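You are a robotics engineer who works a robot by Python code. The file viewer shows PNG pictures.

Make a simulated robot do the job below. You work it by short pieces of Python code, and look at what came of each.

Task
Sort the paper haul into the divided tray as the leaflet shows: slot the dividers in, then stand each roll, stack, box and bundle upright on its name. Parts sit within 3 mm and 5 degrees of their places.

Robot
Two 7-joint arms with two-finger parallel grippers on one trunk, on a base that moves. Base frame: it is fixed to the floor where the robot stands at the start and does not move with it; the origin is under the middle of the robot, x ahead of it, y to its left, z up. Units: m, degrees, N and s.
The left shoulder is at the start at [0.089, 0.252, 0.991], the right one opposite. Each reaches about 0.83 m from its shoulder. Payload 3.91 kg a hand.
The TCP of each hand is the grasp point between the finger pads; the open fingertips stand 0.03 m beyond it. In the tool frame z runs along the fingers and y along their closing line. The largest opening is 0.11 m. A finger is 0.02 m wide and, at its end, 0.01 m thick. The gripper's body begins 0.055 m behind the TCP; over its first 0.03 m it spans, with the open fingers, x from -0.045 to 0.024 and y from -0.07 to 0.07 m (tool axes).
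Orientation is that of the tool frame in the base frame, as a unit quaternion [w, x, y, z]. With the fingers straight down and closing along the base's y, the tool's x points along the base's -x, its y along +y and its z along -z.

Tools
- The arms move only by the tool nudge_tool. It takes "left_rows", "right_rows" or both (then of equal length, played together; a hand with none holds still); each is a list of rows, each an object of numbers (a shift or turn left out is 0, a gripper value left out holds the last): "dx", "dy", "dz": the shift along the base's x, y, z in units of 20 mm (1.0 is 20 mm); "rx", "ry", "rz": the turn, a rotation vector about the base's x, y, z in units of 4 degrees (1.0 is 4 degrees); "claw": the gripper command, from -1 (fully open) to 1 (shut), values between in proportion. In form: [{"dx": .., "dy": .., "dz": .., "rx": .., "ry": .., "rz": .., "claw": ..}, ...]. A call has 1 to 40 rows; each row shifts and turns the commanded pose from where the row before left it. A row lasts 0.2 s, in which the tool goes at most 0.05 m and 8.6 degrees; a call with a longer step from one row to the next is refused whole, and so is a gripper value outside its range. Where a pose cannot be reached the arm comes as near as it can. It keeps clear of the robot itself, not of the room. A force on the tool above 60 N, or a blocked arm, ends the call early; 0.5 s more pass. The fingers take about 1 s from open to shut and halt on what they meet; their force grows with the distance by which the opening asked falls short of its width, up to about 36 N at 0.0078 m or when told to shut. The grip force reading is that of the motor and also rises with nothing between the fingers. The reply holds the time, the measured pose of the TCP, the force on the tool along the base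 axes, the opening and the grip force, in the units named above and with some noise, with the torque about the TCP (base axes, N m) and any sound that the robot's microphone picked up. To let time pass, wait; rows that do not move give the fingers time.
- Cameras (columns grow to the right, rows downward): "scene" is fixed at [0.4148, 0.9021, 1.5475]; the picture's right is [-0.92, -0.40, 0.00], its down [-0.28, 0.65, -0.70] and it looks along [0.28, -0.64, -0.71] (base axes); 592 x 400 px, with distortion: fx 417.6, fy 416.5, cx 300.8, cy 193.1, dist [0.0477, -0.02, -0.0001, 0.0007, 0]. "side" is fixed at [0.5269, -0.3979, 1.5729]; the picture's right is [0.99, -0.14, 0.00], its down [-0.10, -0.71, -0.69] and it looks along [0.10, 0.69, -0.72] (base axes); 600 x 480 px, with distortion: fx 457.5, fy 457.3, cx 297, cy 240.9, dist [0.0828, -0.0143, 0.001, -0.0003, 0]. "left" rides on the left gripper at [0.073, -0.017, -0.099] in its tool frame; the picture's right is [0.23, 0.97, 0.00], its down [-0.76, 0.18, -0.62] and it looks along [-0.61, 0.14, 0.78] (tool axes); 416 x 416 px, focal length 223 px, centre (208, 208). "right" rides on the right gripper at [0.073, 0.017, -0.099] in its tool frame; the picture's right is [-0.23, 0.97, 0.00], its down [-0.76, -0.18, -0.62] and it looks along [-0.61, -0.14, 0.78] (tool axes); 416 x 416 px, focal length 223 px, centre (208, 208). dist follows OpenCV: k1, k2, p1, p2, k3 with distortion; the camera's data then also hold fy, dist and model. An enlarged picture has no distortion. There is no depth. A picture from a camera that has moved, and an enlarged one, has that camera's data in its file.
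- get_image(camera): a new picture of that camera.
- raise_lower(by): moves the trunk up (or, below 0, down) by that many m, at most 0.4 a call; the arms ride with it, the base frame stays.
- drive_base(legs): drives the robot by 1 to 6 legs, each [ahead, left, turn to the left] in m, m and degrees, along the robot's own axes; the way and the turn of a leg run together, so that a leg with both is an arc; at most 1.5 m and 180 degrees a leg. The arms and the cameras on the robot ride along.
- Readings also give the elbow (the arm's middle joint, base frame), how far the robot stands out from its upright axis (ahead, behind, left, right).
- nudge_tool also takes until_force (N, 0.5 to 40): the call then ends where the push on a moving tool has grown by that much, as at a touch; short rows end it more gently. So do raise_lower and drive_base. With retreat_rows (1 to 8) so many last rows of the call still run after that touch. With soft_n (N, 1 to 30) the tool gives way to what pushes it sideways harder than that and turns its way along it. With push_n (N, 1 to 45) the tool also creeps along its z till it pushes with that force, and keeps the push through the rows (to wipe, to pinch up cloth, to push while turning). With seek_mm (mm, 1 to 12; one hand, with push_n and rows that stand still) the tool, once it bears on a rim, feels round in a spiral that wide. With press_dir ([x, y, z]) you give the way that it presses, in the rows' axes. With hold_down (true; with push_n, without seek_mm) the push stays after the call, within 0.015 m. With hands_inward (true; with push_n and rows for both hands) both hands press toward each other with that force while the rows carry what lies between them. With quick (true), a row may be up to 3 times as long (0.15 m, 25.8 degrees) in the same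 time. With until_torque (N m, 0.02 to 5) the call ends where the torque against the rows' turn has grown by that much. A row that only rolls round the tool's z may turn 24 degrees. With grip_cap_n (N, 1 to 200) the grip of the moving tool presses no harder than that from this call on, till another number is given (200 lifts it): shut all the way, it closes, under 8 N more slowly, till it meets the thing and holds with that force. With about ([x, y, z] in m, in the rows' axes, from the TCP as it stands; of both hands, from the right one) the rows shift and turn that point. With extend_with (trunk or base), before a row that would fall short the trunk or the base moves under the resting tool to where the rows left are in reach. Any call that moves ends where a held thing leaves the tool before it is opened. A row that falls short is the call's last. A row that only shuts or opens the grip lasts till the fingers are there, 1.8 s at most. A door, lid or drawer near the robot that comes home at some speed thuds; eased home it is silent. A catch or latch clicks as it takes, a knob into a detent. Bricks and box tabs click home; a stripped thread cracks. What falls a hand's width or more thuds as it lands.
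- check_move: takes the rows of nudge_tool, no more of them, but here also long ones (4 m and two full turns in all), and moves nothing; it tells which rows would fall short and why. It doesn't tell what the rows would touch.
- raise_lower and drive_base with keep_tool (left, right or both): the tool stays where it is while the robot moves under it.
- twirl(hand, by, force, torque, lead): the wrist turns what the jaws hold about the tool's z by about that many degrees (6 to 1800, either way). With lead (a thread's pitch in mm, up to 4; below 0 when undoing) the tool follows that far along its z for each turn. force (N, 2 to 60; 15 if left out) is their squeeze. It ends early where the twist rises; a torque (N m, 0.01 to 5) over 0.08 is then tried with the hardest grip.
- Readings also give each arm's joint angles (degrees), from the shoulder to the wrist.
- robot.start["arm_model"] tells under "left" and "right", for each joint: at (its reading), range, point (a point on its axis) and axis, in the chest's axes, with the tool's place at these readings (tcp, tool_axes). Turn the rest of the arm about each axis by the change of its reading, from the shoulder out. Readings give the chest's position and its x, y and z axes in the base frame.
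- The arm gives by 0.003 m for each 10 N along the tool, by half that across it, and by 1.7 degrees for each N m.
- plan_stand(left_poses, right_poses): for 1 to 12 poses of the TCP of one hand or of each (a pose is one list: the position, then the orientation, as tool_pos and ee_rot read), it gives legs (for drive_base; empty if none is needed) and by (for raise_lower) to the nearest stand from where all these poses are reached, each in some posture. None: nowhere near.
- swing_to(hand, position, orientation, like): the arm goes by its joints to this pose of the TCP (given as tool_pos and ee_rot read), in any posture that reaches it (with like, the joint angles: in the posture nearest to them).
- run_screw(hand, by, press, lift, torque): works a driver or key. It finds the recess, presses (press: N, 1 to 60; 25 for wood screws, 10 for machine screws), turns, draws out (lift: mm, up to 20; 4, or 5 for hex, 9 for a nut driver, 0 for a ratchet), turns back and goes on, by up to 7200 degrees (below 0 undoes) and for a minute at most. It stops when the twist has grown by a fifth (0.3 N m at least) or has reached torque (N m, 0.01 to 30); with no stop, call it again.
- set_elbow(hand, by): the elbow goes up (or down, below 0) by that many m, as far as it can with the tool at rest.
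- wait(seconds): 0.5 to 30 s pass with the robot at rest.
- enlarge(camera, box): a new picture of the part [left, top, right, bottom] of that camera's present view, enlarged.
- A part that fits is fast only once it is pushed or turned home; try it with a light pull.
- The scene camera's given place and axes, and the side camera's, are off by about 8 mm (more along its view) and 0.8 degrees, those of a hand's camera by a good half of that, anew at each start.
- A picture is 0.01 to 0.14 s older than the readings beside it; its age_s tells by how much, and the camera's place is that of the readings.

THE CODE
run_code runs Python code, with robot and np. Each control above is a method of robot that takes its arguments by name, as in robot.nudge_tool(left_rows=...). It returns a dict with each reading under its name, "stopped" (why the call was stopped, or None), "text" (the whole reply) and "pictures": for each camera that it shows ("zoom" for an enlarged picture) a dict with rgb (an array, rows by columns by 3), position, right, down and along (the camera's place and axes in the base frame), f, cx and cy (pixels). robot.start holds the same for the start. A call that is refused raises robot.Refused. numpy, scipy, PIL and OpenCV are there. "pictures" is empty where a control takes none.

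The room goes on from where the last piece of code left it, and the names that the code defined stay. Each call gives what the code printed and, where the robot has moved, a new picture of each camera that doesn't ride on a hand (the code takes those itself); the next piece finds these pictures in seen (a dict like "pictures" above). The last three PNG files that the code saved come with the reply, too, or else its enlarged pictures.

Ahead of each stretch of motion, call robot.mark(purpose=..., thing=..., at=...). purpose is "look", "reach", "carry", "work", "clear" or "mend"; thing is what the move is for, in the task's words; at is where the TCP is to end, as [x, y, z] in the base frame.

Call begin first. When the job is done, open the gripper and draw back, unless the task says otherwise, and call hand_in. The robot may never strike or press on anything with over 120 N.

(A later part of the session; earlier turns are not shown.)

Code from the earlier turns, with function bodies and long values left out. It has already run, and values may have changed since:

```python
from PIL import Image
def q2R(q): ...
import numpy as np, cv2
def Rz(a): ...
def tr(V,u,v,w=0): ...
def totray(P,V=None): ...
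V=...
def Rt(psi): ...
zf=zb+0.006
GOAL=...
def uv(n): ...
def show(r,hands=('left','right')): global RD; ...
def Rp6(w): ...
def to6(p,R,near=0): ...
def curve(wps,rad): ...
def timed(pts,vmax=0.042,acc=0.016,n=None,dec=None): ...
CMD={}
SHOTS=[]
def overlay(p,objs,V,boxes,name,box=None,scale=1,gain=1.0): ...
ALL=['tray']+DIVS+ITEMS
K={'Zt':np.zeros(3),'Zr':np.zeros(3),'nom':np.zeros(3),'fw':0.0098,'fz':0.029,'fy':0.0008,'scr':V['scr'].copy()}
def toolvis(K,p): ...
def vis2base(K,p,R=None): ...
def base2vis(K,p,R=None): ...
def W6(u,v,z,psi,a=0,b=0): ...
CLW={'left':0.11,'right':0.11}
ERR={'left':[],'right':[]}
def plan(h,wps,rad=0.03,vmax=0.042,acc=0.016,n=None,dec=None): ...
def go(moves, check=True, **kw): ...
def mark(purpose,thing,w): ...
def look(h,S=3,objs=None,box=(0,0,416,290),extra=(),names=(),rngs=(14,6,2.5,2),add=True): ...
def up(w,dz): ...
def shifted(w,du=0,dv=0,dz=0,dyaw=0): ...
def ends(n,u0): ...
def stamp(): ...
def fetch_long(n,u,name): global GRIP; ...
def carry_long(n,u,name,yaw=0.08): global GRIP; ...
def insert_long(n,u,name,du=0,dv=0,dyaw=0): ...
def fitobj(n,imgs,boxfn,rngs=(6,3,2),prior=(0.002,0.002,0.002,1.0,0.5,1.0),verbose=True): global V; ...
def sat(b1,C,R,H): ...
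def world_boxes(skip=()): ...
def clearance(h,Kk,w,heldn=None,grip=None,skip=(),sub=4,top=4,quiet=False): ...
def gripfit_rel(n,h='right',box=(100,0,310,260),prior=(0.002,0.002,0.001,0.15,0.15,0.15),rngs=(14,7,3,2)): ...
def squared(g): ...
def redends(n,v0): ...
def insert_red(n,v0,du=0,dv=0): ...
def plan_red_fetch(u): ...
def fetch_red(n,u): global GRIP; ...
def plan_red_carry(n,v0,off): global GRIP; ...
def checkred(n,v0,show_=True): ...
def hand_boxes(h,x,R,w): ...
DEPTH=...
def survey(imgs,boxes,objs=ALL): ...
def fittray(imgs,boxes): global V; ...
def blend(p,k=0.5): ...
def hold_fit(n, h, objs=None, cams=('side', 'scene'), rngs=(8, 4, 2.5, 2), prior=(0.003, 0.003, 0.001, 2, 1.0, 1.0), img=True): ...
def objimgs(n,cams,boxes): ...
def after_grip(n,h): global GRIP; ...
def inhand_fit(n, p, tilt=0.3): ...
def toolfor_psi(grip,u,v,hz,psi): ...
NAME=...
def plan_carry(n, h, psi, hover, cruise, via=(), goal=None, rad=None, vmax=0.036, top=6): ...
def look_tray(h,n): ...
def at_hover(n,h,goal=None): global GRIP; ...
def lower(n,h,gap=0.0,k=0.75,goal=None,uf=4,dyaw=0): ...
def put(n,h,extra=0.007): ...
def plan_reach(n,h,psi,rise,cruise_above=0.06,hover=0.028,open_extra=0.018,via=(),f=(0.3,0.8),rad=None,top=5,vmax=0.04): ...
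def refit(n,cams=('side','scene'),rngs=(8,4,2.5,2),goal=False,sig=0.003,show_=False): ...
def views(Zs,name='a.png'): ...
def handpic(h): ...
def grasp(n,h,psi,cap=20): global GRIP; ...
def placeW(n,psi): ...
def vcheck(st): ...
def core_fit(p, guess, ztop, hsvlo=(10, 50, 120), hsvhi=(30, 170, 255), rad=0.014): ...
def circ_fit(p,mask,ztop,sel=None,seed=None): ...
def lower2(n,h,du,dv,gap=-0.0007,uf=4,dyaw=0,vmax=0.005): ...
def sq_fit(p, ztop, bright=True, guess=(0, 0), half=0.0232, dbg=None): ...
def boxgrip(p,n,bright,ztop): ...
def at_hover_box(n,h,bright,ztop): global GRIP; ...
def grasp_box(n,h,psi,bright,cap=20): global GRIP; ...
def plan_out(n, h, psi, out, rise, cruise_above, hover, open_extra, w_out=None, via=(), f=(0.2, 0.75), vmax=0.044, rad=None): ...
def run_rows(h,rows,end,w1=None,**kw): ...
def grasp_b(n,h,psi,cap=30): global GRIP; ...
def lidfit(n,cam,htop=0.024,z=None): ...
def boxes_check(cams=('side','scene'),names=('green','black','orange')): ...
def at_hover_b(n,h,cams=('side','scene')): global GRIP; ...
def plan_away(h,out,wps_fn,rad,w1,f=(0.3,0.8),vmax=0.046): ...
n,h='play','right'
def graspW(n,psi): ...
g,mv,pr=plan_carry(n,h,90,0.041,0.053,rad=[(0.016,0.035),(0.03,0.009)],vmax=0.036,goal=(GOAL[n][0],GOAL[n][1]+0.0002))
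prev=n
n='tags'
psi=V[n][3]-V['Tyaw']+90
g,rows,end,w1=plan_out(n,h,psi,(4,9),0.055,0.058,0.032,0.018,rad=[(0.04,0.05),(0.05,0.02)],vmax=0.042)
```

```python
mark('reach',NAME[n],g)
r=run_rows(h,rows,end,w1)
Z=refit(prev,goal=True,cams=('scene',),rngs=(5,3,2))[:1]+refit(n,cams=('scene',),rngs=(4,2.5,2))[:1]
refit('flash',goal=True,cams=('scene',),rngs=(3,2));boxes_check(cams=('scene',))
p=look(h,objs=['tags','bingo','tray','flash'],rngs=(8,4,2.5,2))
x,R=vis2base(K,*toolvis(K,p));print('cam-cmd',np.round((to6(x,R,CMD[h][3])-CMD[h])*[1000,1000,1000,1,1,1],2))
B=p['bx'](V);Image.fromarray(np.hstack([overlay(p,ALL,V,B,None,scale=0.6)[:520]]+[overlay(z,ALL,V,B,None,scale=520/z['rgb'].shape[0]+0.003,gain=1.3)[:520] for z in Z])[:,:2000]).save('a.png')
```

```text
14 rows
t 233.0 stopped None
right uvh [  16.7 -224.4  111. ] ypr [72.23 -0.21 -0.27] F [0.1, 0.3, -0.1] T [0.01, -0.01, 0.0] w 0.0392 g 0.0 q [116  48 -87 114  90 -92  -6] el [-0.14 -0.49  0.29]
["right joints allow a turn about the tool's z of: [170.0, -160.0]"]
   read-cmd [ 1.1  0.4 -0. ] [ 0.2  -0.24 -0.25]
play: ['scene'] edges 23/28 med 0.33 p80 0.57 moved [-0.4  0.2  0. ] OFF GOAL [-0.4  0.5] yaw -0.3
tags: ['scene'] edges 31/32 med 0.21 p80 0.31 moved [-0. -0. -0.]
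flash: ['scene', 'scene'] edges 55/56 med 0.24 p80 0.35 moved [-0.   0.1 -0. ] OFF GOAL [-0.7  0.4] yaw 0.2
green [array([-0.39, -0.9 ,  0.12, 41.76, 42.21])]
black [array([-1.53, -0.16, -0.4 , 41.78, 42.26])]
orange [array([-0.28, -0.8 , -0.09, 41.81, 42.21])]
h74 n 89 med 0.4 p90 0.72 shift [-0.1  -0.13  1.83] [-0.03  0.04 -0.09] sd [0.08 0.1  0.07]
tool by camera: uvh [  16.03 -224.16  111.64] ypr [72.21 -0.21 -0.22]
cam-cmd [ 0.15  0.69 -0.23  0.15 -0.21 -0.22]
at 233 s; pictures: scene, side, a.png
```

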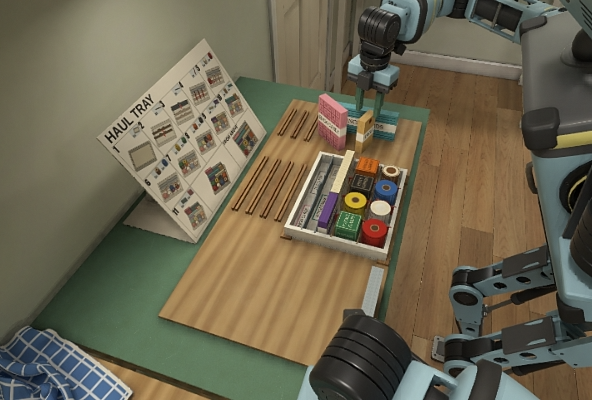

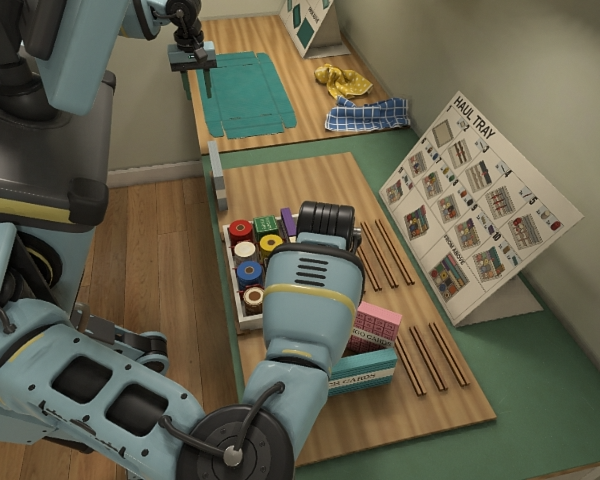

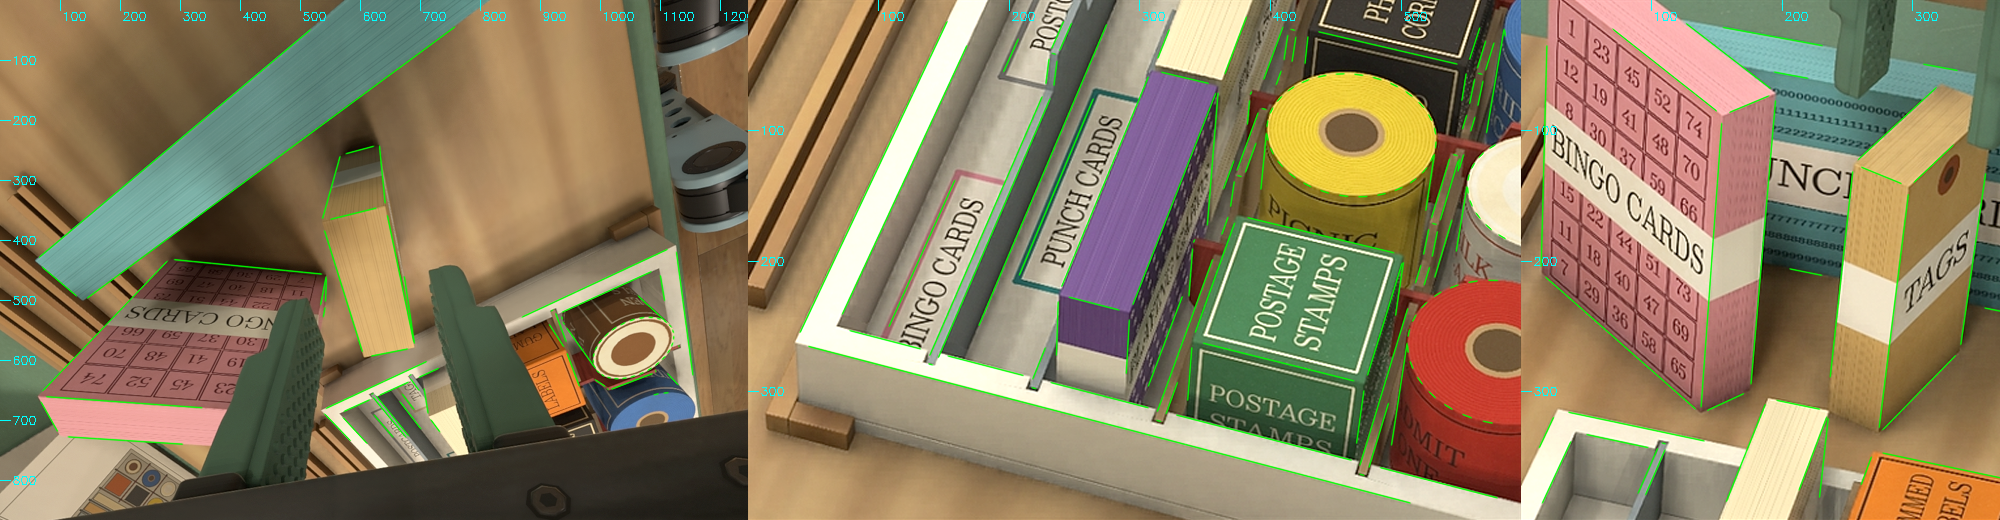

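```python
blend(p,0.6);DEPTH[n]=0.026
g=graspW(n,psi);clearance(h,timed(curve([CMD[h],g],0.01)),CLW[h],top=4)
p=grasp_b(n,h,psi)
```

```text
cam-cmd [ 0.15  0.69 -0.23  0.15 -0.21 -0.22]
4 rows; nearest: [(('tip', 'tags'), np.float64(9.0), 'row', np.float64(0.5)), (('finger', 'tags'), np.float64(9.0), 'row', np.float64(3.0)), (('finger', 'bingo'), np.float64(22.9), 'row', np.float64(0.0)), (('holder', 'bingo'), np.float64(24.7), 'row', np.float64(4.0))]
  min per row [9, 9, 9, 9]
6 rows
t 235.2 stopped None
right uvh [  13.8 -223.3   73.2] ypr [72.23 -0.21 -0.27] F [-0.5, -0.7, -0.1] T [-0.01, 0.02, -0.02] w 0.0206 g 28.2 q [113  48 -90 114  86 -88  -6] el [-0.14 -0.49  0.27]
["right joints allow a turn about the tool's z of: [180.0, -160.0]"]
   read-cmd [-1.7  1.4  0.2] [ 0.2  -0.24 -0.25]
   right 16 med 0.2 p90 1.56;
tags uvh [  16.92 -225.56  -35.08] ypr [-18.58  -0.03  -0.44] sd [0.4  0.17 0.55 0.69 0.12 0.1 ]
grip [  1.07  -0.82 107.75] [90.79  0.25 -0.32]
at 235 s; pictures: scene, side, a.png
```

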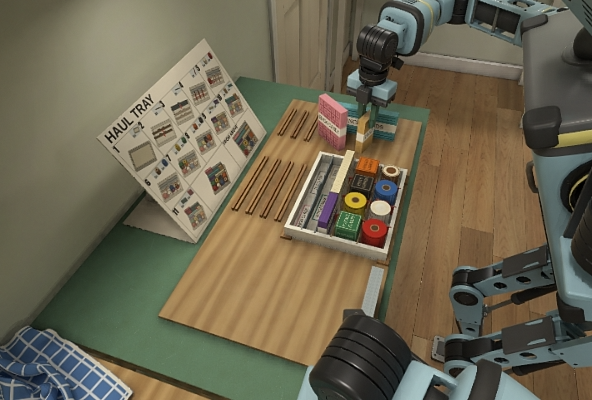

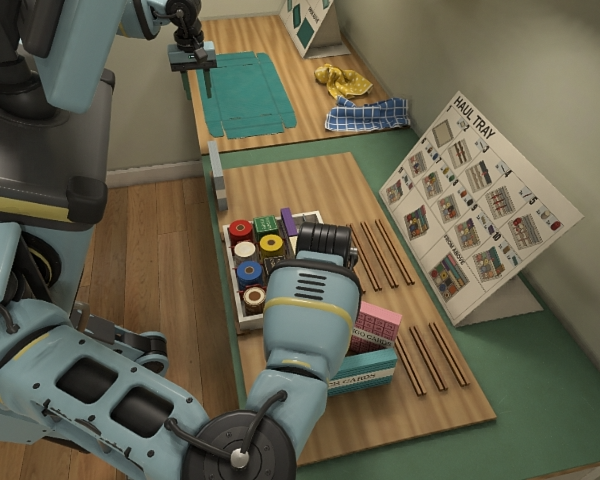

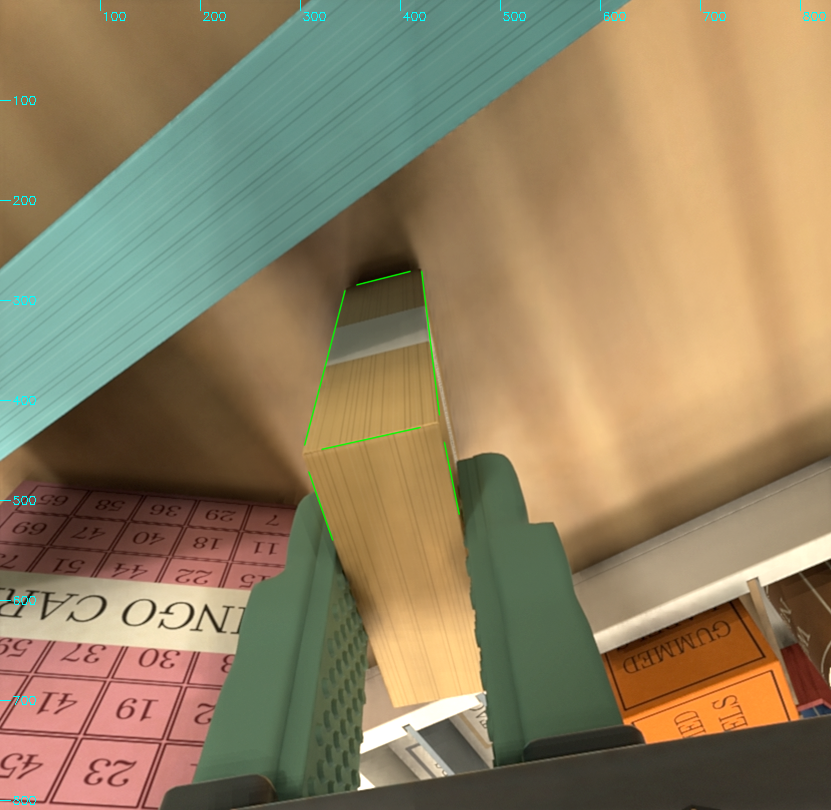

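```python
GRIP=(np.array([0.0010,-0.0006,0.1077]),Rt(psi+V['Tyaw']).T@Rz(V['Tyaw']+psi-90))
g,mv,pr=plan_carry(n,h,90,0.014,0.050,rad=[(0.025,0.035),(0.02,0.014)],vmax=0.032,goal=(GOAL[n][0],GOAL[n][1]+0.0003))
Kk=plan(h,mv['wps'],mv['rad'],mv['vmax'],dec=0.007)
for k in Kk: print(np.round(totray(k[:3])*1000,0),round(k[3]-V['Tyaw']),end=' ')
print();clearance(h,timed(curve([g,up(g,-0.042)],0.01)),RD[h+'_width'],n,GRIP,top=6)
assert pr.min()>0.006
mark('carry',NAME[n],placeW(n,90))
r=go({h:mv})
p=at_hover_b(n,h)
```

```text
11 rows; nearest: [(('tags', 'flash'), np.float64(8.5), 'row', np.float64(8.2)), (('tags', 'g2'), np.float64(14.0), 'row', np.float64(11.0)), (('tags', 'tray'), np.float64(14.0), 'row', np.float64(11.0)), (('tags', 'g1'), np.float64(14.2), 'row', np.float64(11.0)), (('tags', 'punch'), np.float64(19.3), 'row', np.float64(0.0)), (('tags', 'bingo'), np.float64(22.6), 'row', np.float64(5.2))]
  min per row [19, 19, 19, 20, 24, 16, 16, 11, 9, 9, 9]
[  15. -225.   73.] 72 [  15. -225.   82.] 72 [  15. -225.  105.] 72 [  16. -225.  136.] 72 [  22. -205.  156.] 75 [  32. -175.  157.] 79 [  42. -146.  157.] 83 [  51. -118.  157.] 87 [ 58. -97. 152.] 90 [ 59. -94. 136.] 90 [ 59. -94. 125.] 90 [ 59. -94. 121.] 90 
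4 rows; nearest: [(('tags', 'tray'), np.float64(2.3), 'row', np.float64(4.0)), (('tags', 'g2'), np.float64(2.8), 'row', np.float64(4.0)), (('tags', 'g1'), np.float64(3.1), 'row', np.float64(1.5)), (('tags', 'flash'), np.float64(9.4), 'row', np.float64(0.0)), (('tip', 'flash'), np.float64(15.8), 'row', np.float64(4.0)), (('tags', 'r1'), np.float64(32.1), 'row', np.float64(0.0))]
  min per row [7, 2, 2, 2]
12 rows
t 237.8 stopped None
right uvh [ 59.2 -91.  120.6] ypr [89.92 -0.16  0.17] F [0.3, -0.2, -2.1] T [-0.01, -0.01, 0.0] w 0.0206 g 27.8 q [117  24 -87  95  90 -93 -19] el [-0.07 -0.37  0.29]
["right joints allow a turn about the tool's z of: [190.0, -150.0]"]
   read-cmd [-0.2  2.6 -0.3] [-0.04 -0.18  0.2 ]
h76 n 204 med 0.36 p90 0.9 shift [-0.89 -0.78  0.72] [ 0.09 -0.17 -0.01] sd [0.14 0.12 0.1 ]
tool by camera: uvh [ 60.   -92.27 122.28] ypr [89.95 -0.16 -0.05]
by grip off goal [ 0.9   1.82 14.58] ends [   0.9 -121.2   14.6] [  0.9 -65.2  14.6] top [  0.6   1.7 119.6]
   right 19 med 0.37 p90 2.04;   scene 26 med 0.26 p90 0.61;
tags uvh [ 60.79 -93.39  14.99] ypr [-0.38 -0.24 -0.36] sd [0.06 0.14 0.15 0.08 0.09 0.05]
by fit  off goal [ 0.79  1.61 14.99] ends [   0.6 -121.4   15.1] [  1.  -65.4  14.9] top [  0.1   2.1 120. ]
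grip [  1.22  -0.5  107.29]
at 238 s; pictures: scene, side, a.png
```

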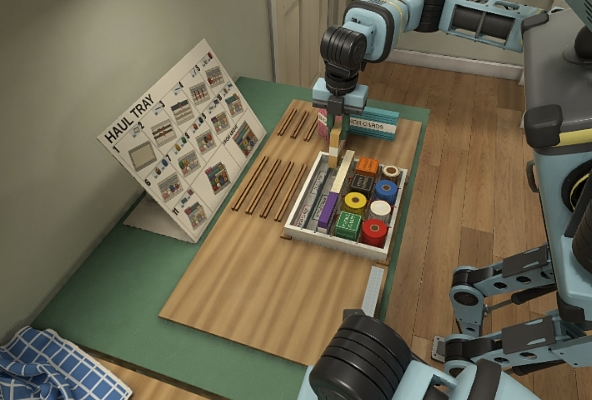

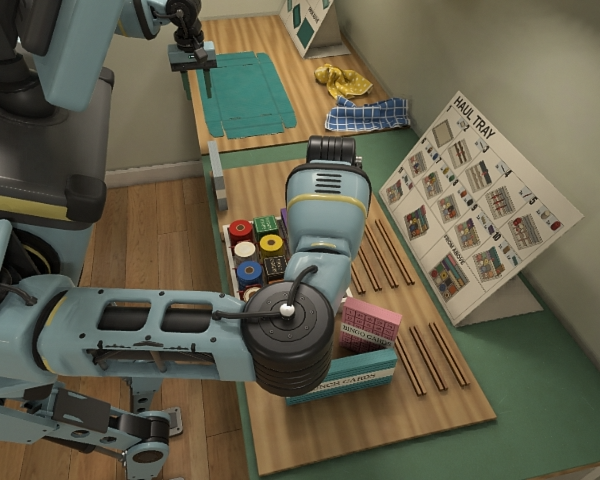

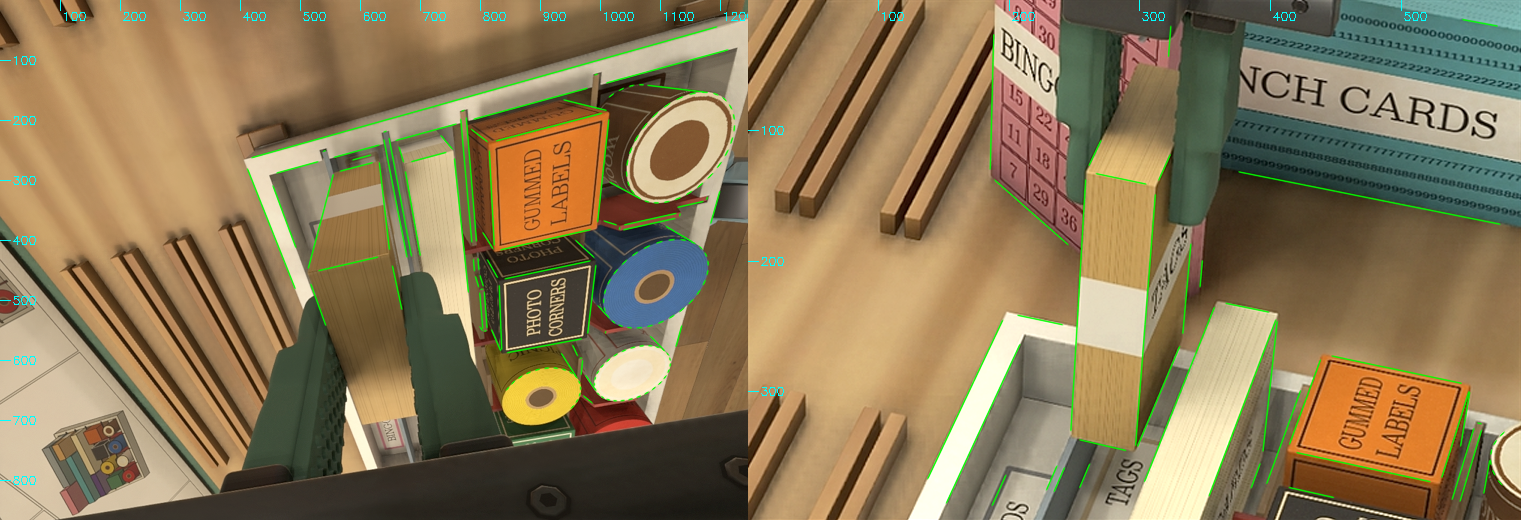

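```python
r=lower2(n,h,-0.4,-0.8,gap=-0.0010)
p=at_hover_b(n,h)
```

```text
11 rows
t 240.7 stopped stopped in row 11 (right hand): the force on the tool changed by as much as was asked; the commanded pose now lies on the row's line, as far along as the tool got
right uvh [ 59.9 -92.9  78.7] ypr [89.92 -0.08  0.08] F [-0.3, 0.5, 0.3] T [0.02, 0.01, -0.03] w 0.0206 g 27.9 q [114  24 -90  95  88 -89 -19] el [-0.07 -0.37  0.28]
["right joints allow a turn about the tool's z of: [190.0, -150.0]", "stopped in row 11 (right hand): the force on the tool changed by as much as was asked; the commanded pose now lies on the row's line, as far along as the tool got"]
   read-cmd [1.  1.6 1.8] [-0.04 -0.1   0.11]
h77 n 112 med 0.39 p90 0.85 shift [-0.15 -0.17  0.5 ] [ 0.1  -0.05 -0.13] sd [0.11 0.15 0.1 ]
tool by camera: uvh [ 60.03 -92.81  79.67] ypr [89.94 -0.12 -0.15]
by grip off goal [  0.75   1.25 -27.61] ends [   0.6 -121.7  -27.5] [  0.9 -65.7 -27.7] top [ 0.2  1.5 77.4]
   right 14 med 0.37 p90 0.7;   scene 18 med 0.24 p90 0.5;
tags uvh [ 60.76 -93.71 -28.05] ypr [-0.24 -0.14 -0.34] sd [0.1  0.29 0.18 0.1  0.16 0.08]
by fit  off goal [  0.76   1.29 -28.05] ends [   0.6 -121.7  -28. ] [  0.9 -65.7 -28.1] top [ 0.1  1.6 76.9]
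grip [  1.18  -0.51 107.72]
at 241 s; pictures: scene, side, a.png
```

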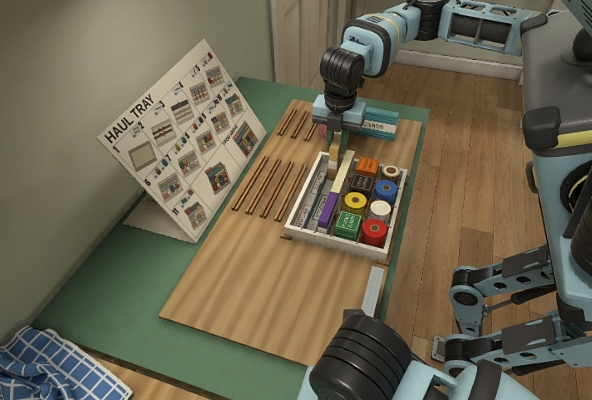

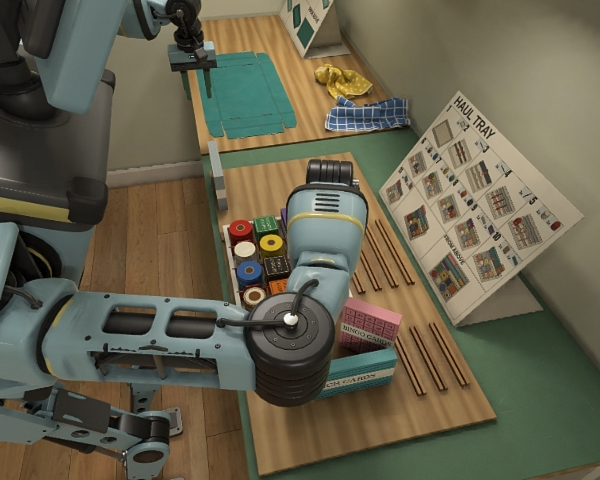

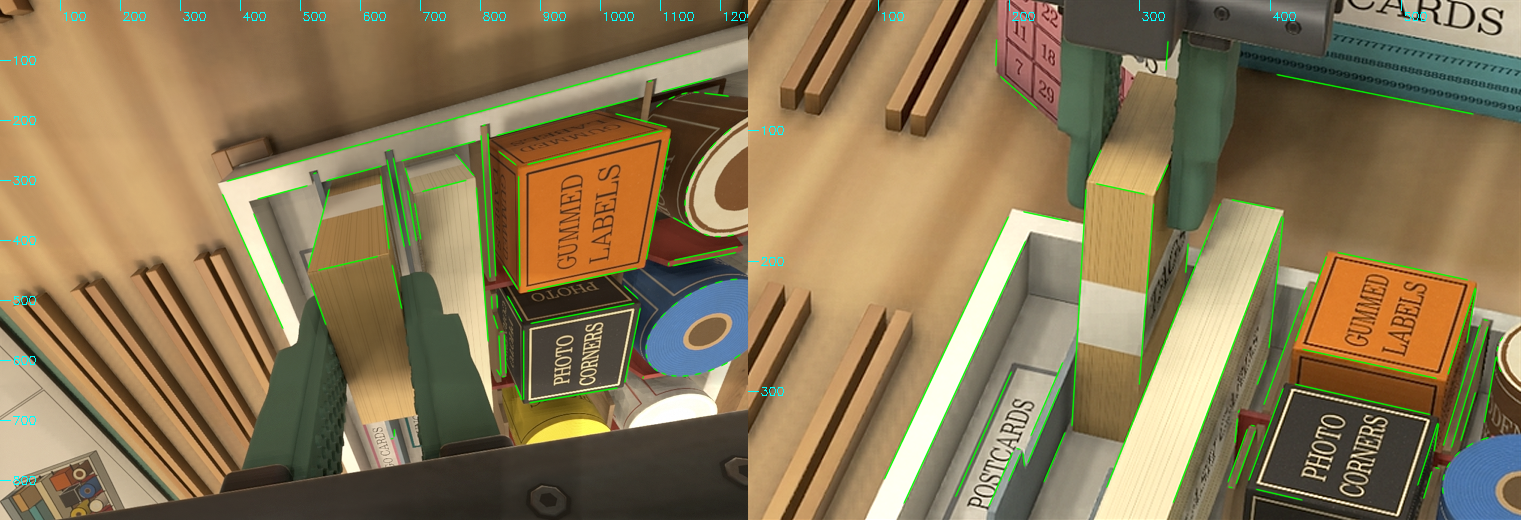

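```python
CMD[h]=CMD[h]-np.r_[ERR[h][-1][:2],0,ERR[h][-1][3:]]*1.0
a=shifted(CMD[h],-0.0003,-0.0012,0.0);mark('carry',NAME[n],a)
r=go({h:dict(wps=[a],rad=0.001,vmax=0.002,acc=0.002,dec=0.002)})
p=at_hover_b(n,h)
```

```text
2 rows
t 241.2 stopped None
right uvh [ 58.5 -92.2  78.2] ypr [89.92 -0.16  0.01] F [1.2, 0.1, -0.4] T [-0.02, -0.06, 0.03] w 0.0206 g 28.1 q [114  24 -90  95  87 -89 -19] el [-0.07 -0.37  0.27]
["right joints allow a turn about the tool's z of: [190.0, -150.0]"]
   read-cmd [-0.2  3.5 -0.5] [-0.04 -0.19  0.03]
h78 n 114 med 0.39 p90 0.8 shift [-1.36  0.28 -0.63] [ 0.13 -0.   -0.08] sd [0.11 0.14 0.1 ]
tool by camera: uvh [ 59.14 -92.98  79.66] ypr [89.93 -0.19 -0.15]
by grip off goal [ -0.     1.12 -28.07] ends [  -0.1 -121.9  -28. ] [  0.1 -65.9 -28.1] top [-0.7  1.4 76.9]
   right 14 med 0.26 p90 0.64;   scene 16 med 0.26 p90 0.34;
tags uvh [ 59.83 -93.82 -27.98] ypr [-0.22 -0.11 -0.3 ] sd [0.1  0.29 0.18 0.11 0.16 0.08]
by fit  off goal [ -0.17   1.18 -27.98] ends [  -0.3 -121.8  -27.9] [ -0.1 -65.8 -28. ] top [-0.7  1.4 77. ]
grip [  1.11  -0.35 107.64]
at 241 s; pictures: scene, side, a.png
```

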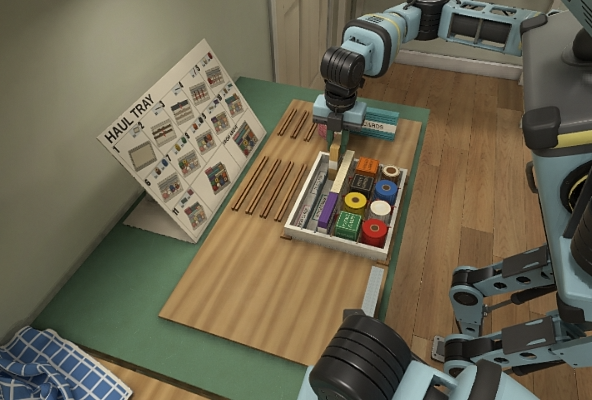

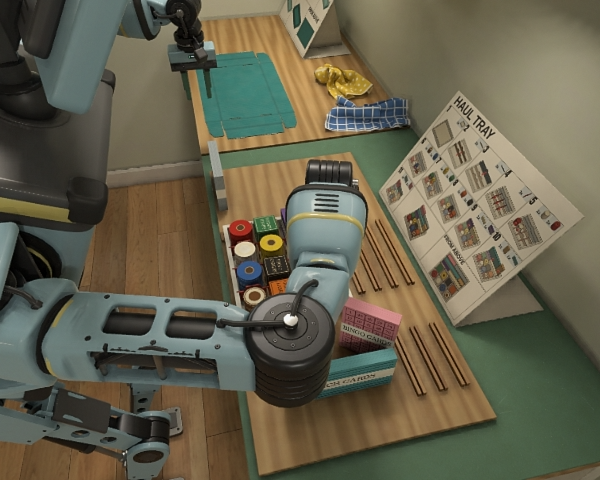

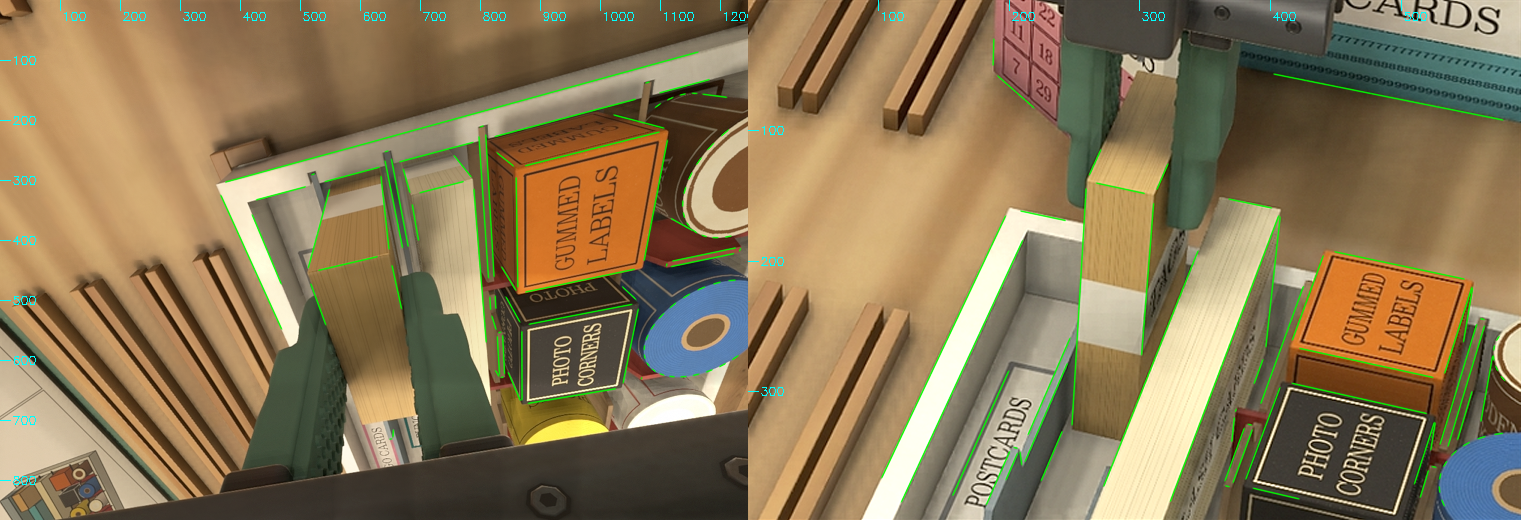

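```python
a=shifted(CMD[h],0.0001,-0.0013,0.0);mark('carry',NAME[n],a)
r=go({h:dict(wps=[a],rad=0.001,vmax=0.002,acc=0.002,dec=0.002)})
p=at_hover_b(n,h)
```

```text
2 rows
t 241.9 stopped None
right uvh [ 59.6 -93.8  78.7] ypr [89.92 -0.08  0.08] F [-0.9, -0.2, 0.1] T [0.07, 0.03, -0.03] w 0.0206 g 28.1 q [114  24 -90  95  88 -89 -19] el [-0.07 -0.37  0.27]
["right joints allow a turn about the tool's z of: [190.0, -150.0]"]
   read-cmd [0.8 3.2 0. ] [-0.04 -0.1   0.11]
h79 n 116 med 0.4 p90 0.86 shift [-0.65  0.15 -0.25] [ 0.05 -0.09 -0.14] sd [0.11 0.15 0.1 ]
tool by camera: uvh [ 59.65 -94.5   79.66] ypr [89.94 -0.1  -0.18]
by grip off goal [  0.19  -0.28 -27.98] ends [   0.1 -123.3  -27.9] [  0.3 -67.3 -28. ] top [-0.2 -0.1 77. ]
   right 12 med 0.3 p90 0.61;   scene 17 med 0.24 p90 0.36;
tags uvh [ 60.13 -95.22 -28.11] ypr [-0.19 -0.07 -0.18] sd [0.12 0.33 0.18 0.11 0.18 0.08]
by fit  off goal [  0.13  -0.22 -28.11] ends [   0.  -123.2  -28.1] [  0.2 -67.2 -28.1] top [-0.2 -0.1 76.9]
grip [  1.06  -0.29 107.77]
at 242 s; pictures: scene, side, a.png
```

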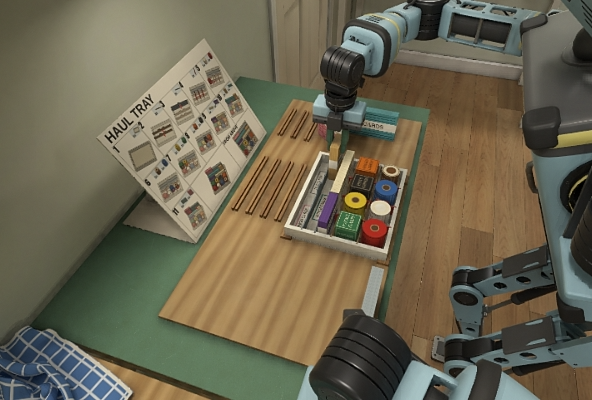

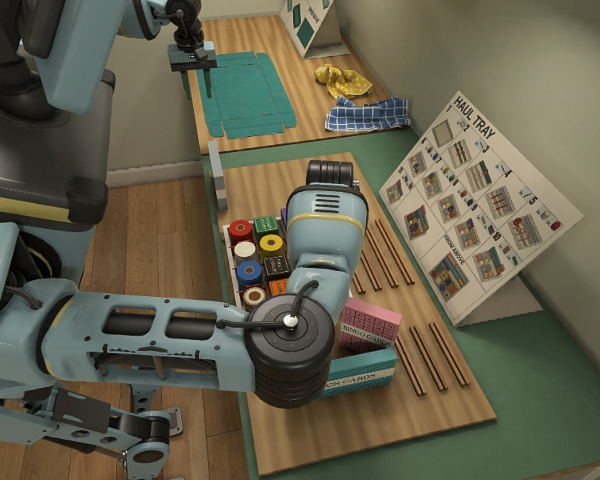

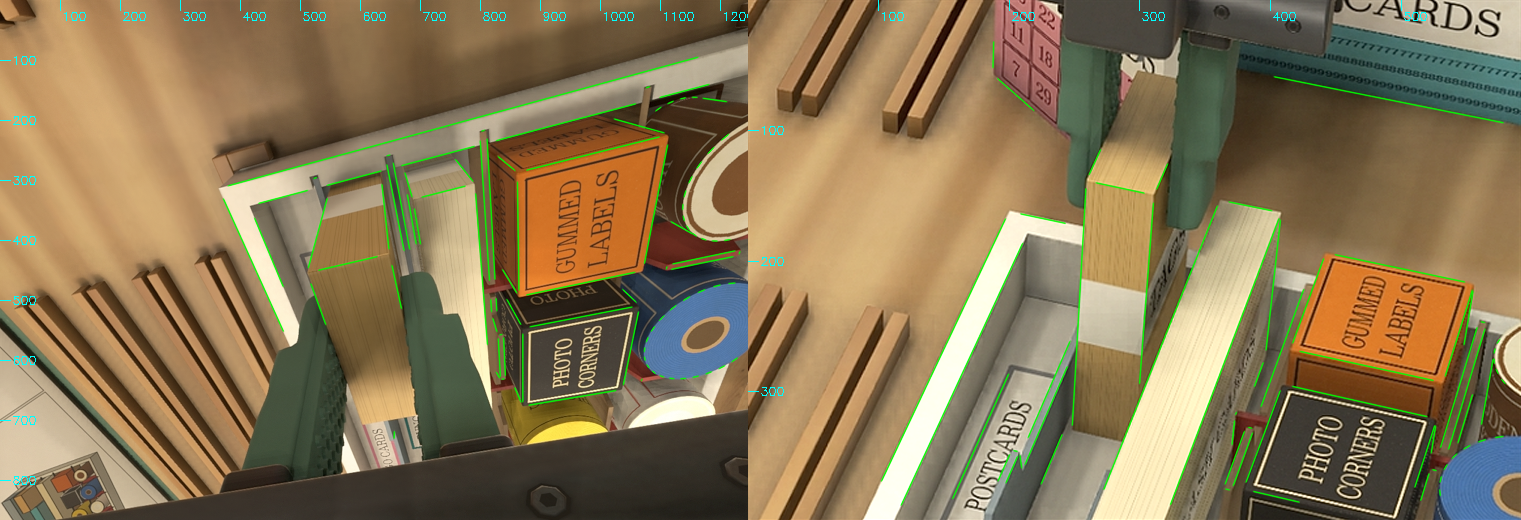

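```python
blend(p,0.7)
o=V[n].copy();put(n,h,extra=0.018);V[n]=np.r_[o[:2],zf,o[3],0,0]
prev=n;n='punch';DEPTH[n]=0.016
psi=V[n][3]-V['Tyaw']+90;print(psi,uv(n))
g,rows,end,w1=plan_out(n,h,psi,(5,12,16),0.028,0.072,0.030,0.018,via=[W6(0.030,-0.20,V['T'][2]+0.142,40)],rad=[(0.022,0.03),(0.04,0.04),(0.03,0.03)],vmax=0.04)
rows=[{k:v for k,v in r_.items() if k!='claw'} for r_ in rows]
```

```text
cam-cmd [ 0.61  2.58  0.15 -0.06 -0.1  -0.18]
t 242.4 stopped None
right uvh [ 60.4 -94.9  79. ] ypr [89.92 -0.01 -0.16] F [1.1, -0.9, 1.2] T [-0.01, 0.02, 0.0] w 0.0397 g 0.0 q [114  24 -90  95  88 -89 -19] el [-0.07 -0.38  0.28]
["right joints allow a turn about the tool's z of: [190.0, -150.0]"]
-0.23880440613415033 [ 0.036  -0.2858]
17 rows; nearest: [(('tip', 'tags'), np.float64(8.3), 'row', np.float64(0.0)), (('tip', 'punch'), np.float64(12.9), 'row', np.float64(17.0)), (('tip', 'bingo'), np.float64(19.5), 'row', np.float64(8.8)), (('finger', 'tags'), np.float64(35.7), 'row', np.float64(0.0)), (('finger', 'bingo'), np.float64(39.4), 'row', np.float64(13.5))]
  min per row [8, 17, 31, 28, 20, 20, 20, 20, 20, 20, 27, 31, 32, 39, 30, 18, 13]
  descent: 3 rows; nearest: [(('tip', 'punch'), np.float64(8.9), 'row', np.float64(0.5)), (('finger', 'punch'), np.float64(12.9), 'row', np.float64(3.0)), (('body', 'bingo'), np.float64(25.8), 'row', np.float64(3.0))]
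  min per row [9, 9, 9]
[ 59. -95. 112.] 90 [ 59. -96. 123.] 90 [  56. -107.  137.] 85 [  52. -121.  140.] 77 [  48. -136.  140.] 70 [  43. -151.  141.] 63 [  39. -166.  141.] 56 [  36. -181.  141.] 49 [  34. -196.  140.] 42 [  32. -210.  140.] 35 [  32. -225.  139.] 28 [  32. -241.  137.] 21 [  34. -256.  136.] 14 [  34. -269.  133.] 8 [  35. -280.  125.] 3 [  36. -285.  108.] 0 [  36. -286.   96.] 0 [  36. -286.   91.] 0
at 242 s; pictures: scene, side
```

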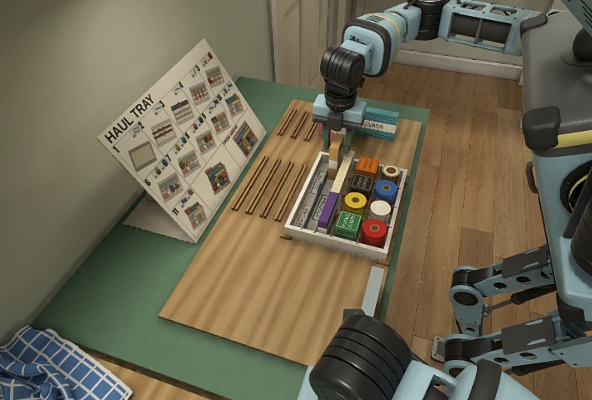

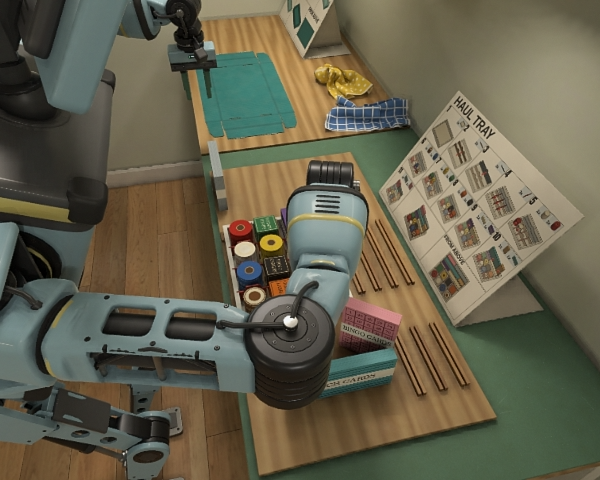

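```python
mark('reach',NAME[n],g)
r=run_rows(h,rows,end,w1)
Z=refit(prev,goal=True,cams=('scene',),rngs=(5,3,2))[:1]+refit(n,cams=('scene',),rngs=(4,2.5,2))[:1]
p=look(h,objs=['punch','bingo','tray','tags'],rngs=(8,4,2.5,2))
x,R=vis2base(K,*toolvis(K,p));print('cam-cmd',np.round((to6(x,R,CMD[h][3])-CMD[h])*[1000,1000,1000,1,1,1],2))
B=p['bx'](V);Image.fromarray(np.hstack([overlay(p,ALL,V,B,None,scale=0.6)[:520]]+[overlay(z,ALL,V,B,None,scale=520/z['rgb'].shape[0]+0.003,gain=1.3)[:520] for z in Z])[:,:2000]).save('a.png')
```

```text
20 rows
t 246.9 stopped None
right uvh [  34.8 -285.1   90. ] ypr [-0.05  0.23 -0.01] F [-0.7, 0.0, -0.7] T [0.01, 0.01, 0.0] w 0.0397 g 0.1 q [114  54 -89 109  88 -89  55] el [-0.17 -0.52  0.29]
["right joints allow a turn about the tool's z of: [110.0, -220.0]"]
   read-cmd [-0.9  0.5 -1.1] [ 0.23  0.2  -0.03]
tags: ['scene'] edges 30/30 med 0.22 p80 0.29 moved [ 0.4 -0.7 -0.1] OFF GOAL [ 0.4 -0.9] yaw -0.2
punch: ['scene', 'scene'] edges 60/63 med 0.29 p80 0.44 moved [ 0.  -0.2  0.1]
h80 n 53 med 0.34 p90 1.36 shift [-4.25 -4.47 -5.88] [ 1.49 -1.65  0.32] sd [0.22 0.17 0.31]
tool by camera: uvh [  32.45 -287.41   85.57] ypr [ 0.26  1.55 -1.89]
cam-cmd [-3.36 -1.93 -6.39  0.5   1.55 -1.89]
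at 247 s; pictures: scene, side, a.png
```

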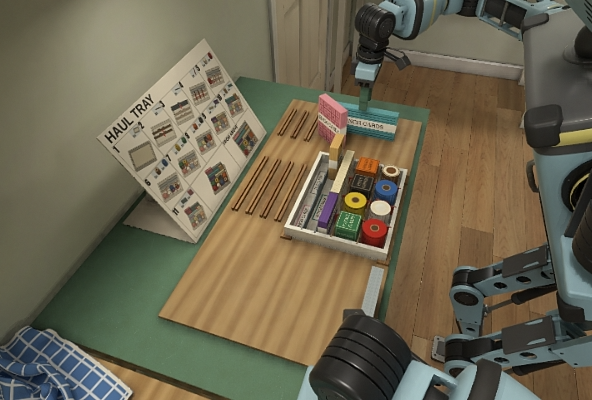

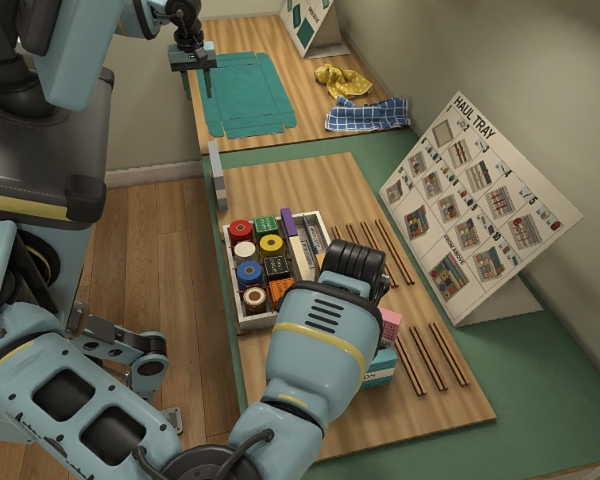

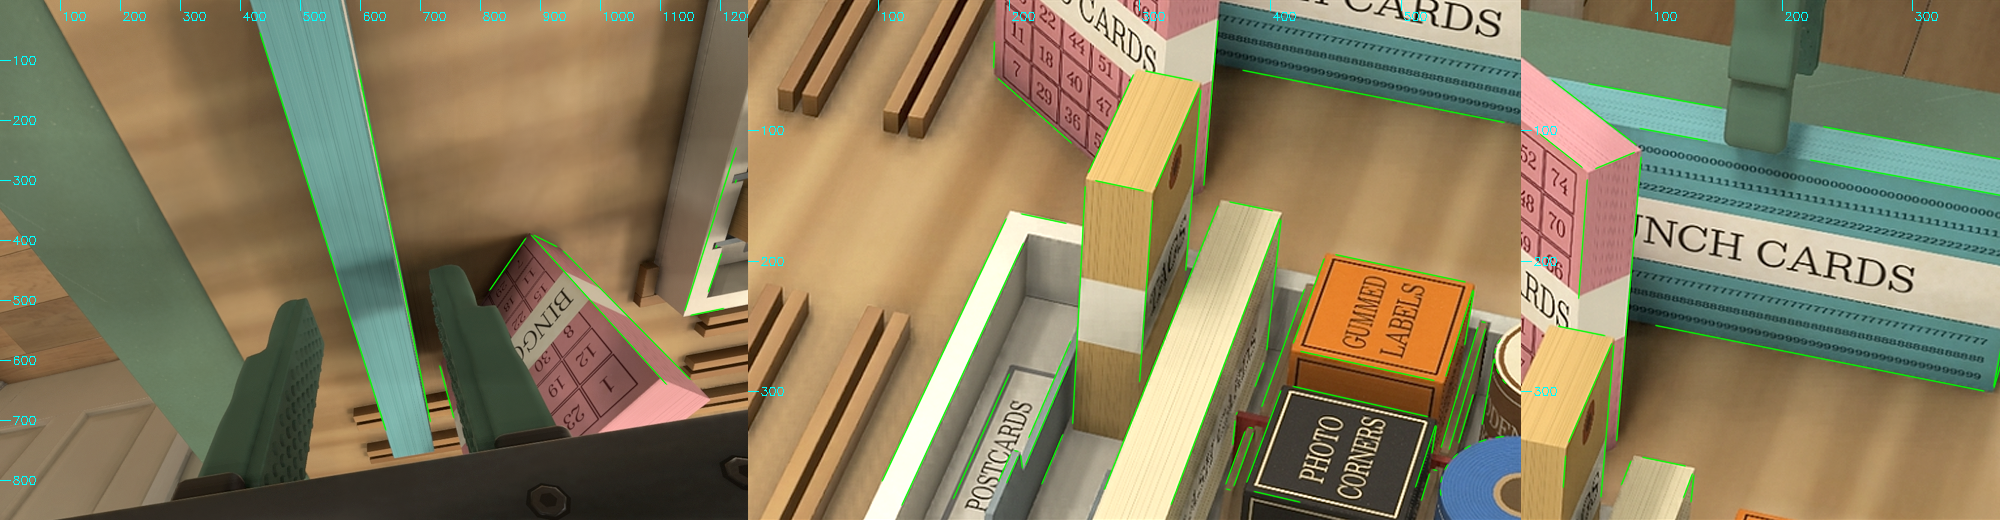

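```python
SHOTS.pop();CMD[h]=CMD[h]+0.4*ERR[h][-1]
o_pick=V[n].copy()
p=grasp_b(n,h,psi,cap=36)
G1=GRIP;V[n]=o_pick.copy();Z=refit(n,cams=('scene',),rngs=(4,2.5,2))
x,R=base2vis(K,np.array(RD[h+'_tool_pos']),q2R(RD[h+'_ee_rot']));print('by reading',np.round((V[n][:3]-x)@R*1000,2))
x,R=base2vis(K,CMD[h][:3],Rp6(CMD[h]));print('by cmd',np.round((V[n][:3]-x)@R*1000,2))
```

```text
6 rows
t 248.6 stopped None
right uvh [  36.4 -286.4   60.5] ypr [-0.28 -0.12 -0.22] F [-0.1, -0.3, -0.1] T [0.02, -0.08, 0.0] w 0.0204 g 35.4 q [111  54 -90 109  85 -87  55] el [-0.17 -0.52  0.28]
["right joints allow a turn about the tool's z of: [110.0, -220.0]"]
   read-cmd [ 0.8 -0.5 -0.5] [-0.   -0.15 -0.25]
   right 13 med 0.27 p90 0.44;
punch uvh [  36.04 -285.83  -30.16] ypr [-90.25  -0.2   -0.06] sd [2.99 0.5  0.39 0.1  0.29 0.3 ]
grip [-0.2   1.02 91.73] [89.91  0.41  0.08]
punch: ['scene', 'scene'] edges 60/63 med 0.21 p80 0.42 moved [ 0.1 -0.7 -0. ]
by reading [ 1.16  0.06 95.43]
by cmd [-0.05 -0.73 95.94]
at 249 s; pictures: scene, side, a.png
```

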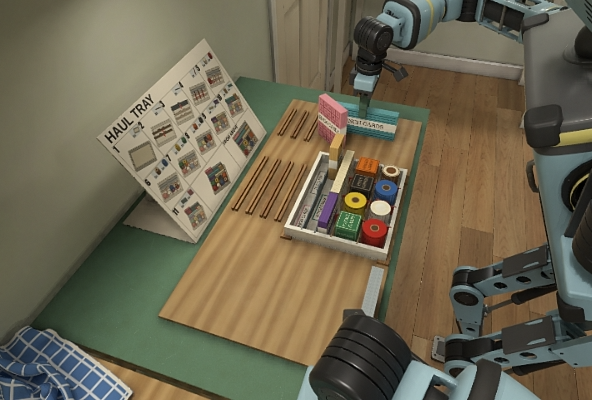

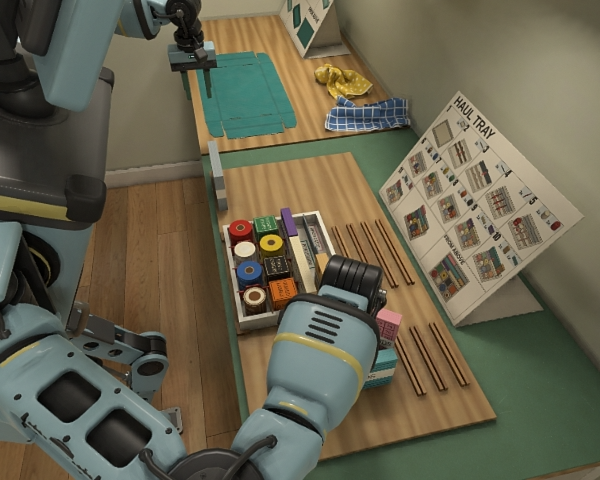

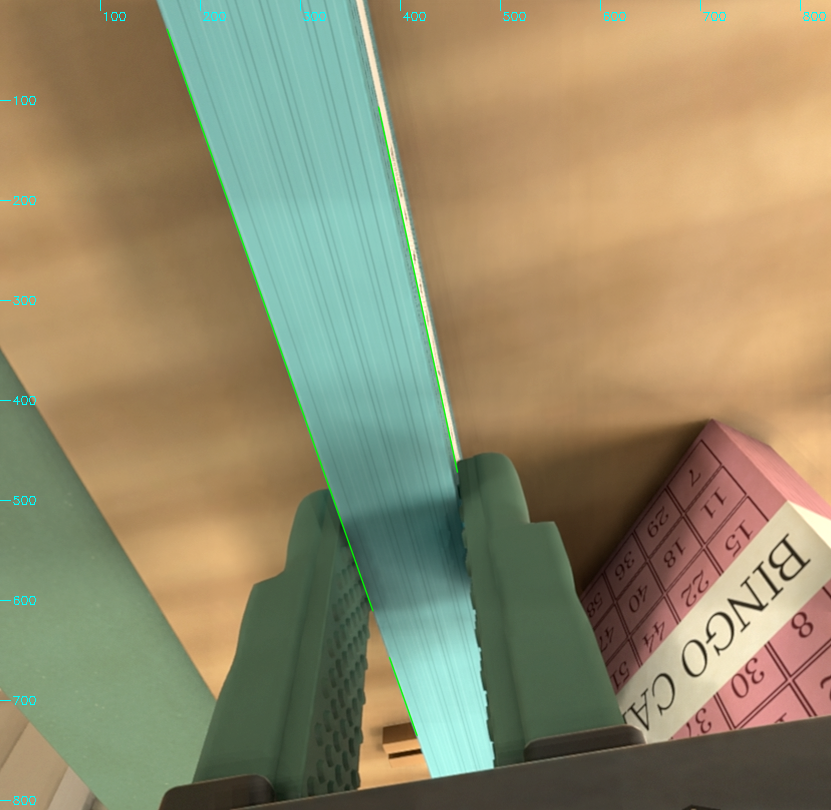

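```python
GRIP=(np.array([0.0006,-0.0003,0.0956]),Rt(psi+V['Tyaw']).T@Rz(V['Tyaw']+psi-90))
goal=(GOAL[n][0],GOAL[n][1]+0.006)
g,mv,pr=plan_carry(n,h,90,0.017,0.108,rad=[(0.012,0.035),(0.03,0.016)],vmax=0.032,goal=goal)
Kk=plan(h,mv['wps'],mv['rad'],mv['vmax'],dec=0.007)
for k in Kk: print(np.round(totray(k[:3])*1000,0),round(k[3]-V['Tyaw']),end=' ')
g2=toolfor_psi(GRIP,*GOAL[n],0.004,90)
print();clearance(h,timed(curve([g,g2,up(g2,-0.032)],0.002),0.005),RD[h+'_width'],n,GRIP,top=8)
```

```text
25 rows; nearest: [(('punch', 'g2'), np.float64(5.0), 'row', np.float64(25.0)), (('punch', 'g1'), np.float64(5.2), 'row', np.float64(25.0)), (('punch', 'tags'), np.float64(7.9), 'row', np.float64(20.8)), (('punch', 'play'), np.float64(9.1), 'row', np.float64(22.5)), (('punch', 'flash'), np.float64(9.6), 'row', np.float64(22.5)), (('punch', 'bingo'), np.float64(11.2), 'row', np.float64(5.2))]
  min per row [17, 17, 17, 17, 17, 11, 16, 17, 17, 17, 17, 28, 31, 31, 31, 31, 31, 31, 31, 27, 8, 10, 9, 9, 5]
[  36. -286.   61.] 0 [  36. -286.   71.] 0 [  36. -286.   97.] 0 [  36. -286.  129.] 0 [  36. -286.  160.] 0 [  36. -286.  192.] 0 [  37. -266.  202.] 5 [  39. -245.  203.] 11 [  40. -224.  203.] 17 [  42. -203.  203.] 23 [  43. -182.  203.] 29 [  45. -161.  203.] 35 [  46. -140.  203.] 41 [  48. -119.  203.] 47 [ 50. -98. 203.] 52 [ 51. -77. 203.] 58 [ 53. -56. 203.] 64 [ 54. -35. 203.] 70 [ 56. -14. 203.] 76 [ 57.   7. 203.] 82 [ 59.  28. 199.] 88 [ 60.  36. 173.] 90 [ 60.  36. 147.] 90 [ 60.  36. 129.] 90 [ 60.  36. 117.] 90 [ 60.  36. 112.] 90 
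10 rows; nearest: [(('punch', 'tray'), np.float64(1.9), 'row', np.float64(3.8)), (('tip', 'play'), np.float64(2.6), 'row', np.float64(10.0)), (('punch', 'g2'), np.float64(2.8), 'row', np.float64(10.0)), (('punch', 'g1'), np.float64(3.2), 'row', np.float64(3.5)), (('tip', 'flash'), np.float64(3.7), 'row', np.float64(10.0)), (('punch', 'tags'), np.float64(3.9), 'row', np.float64(10.0)), (('punch', 'play'), np.float64(9.2), 'row', np.float64(2.0)), (('punch', 'flash'), np.float64(9.6), 'row', np.float64(3.0))]
  min per row [3, 3, 3, 2, 2, 2, 2, 2, 2, 2]
at 249 s; pictures: none, as the robot has not moved
```

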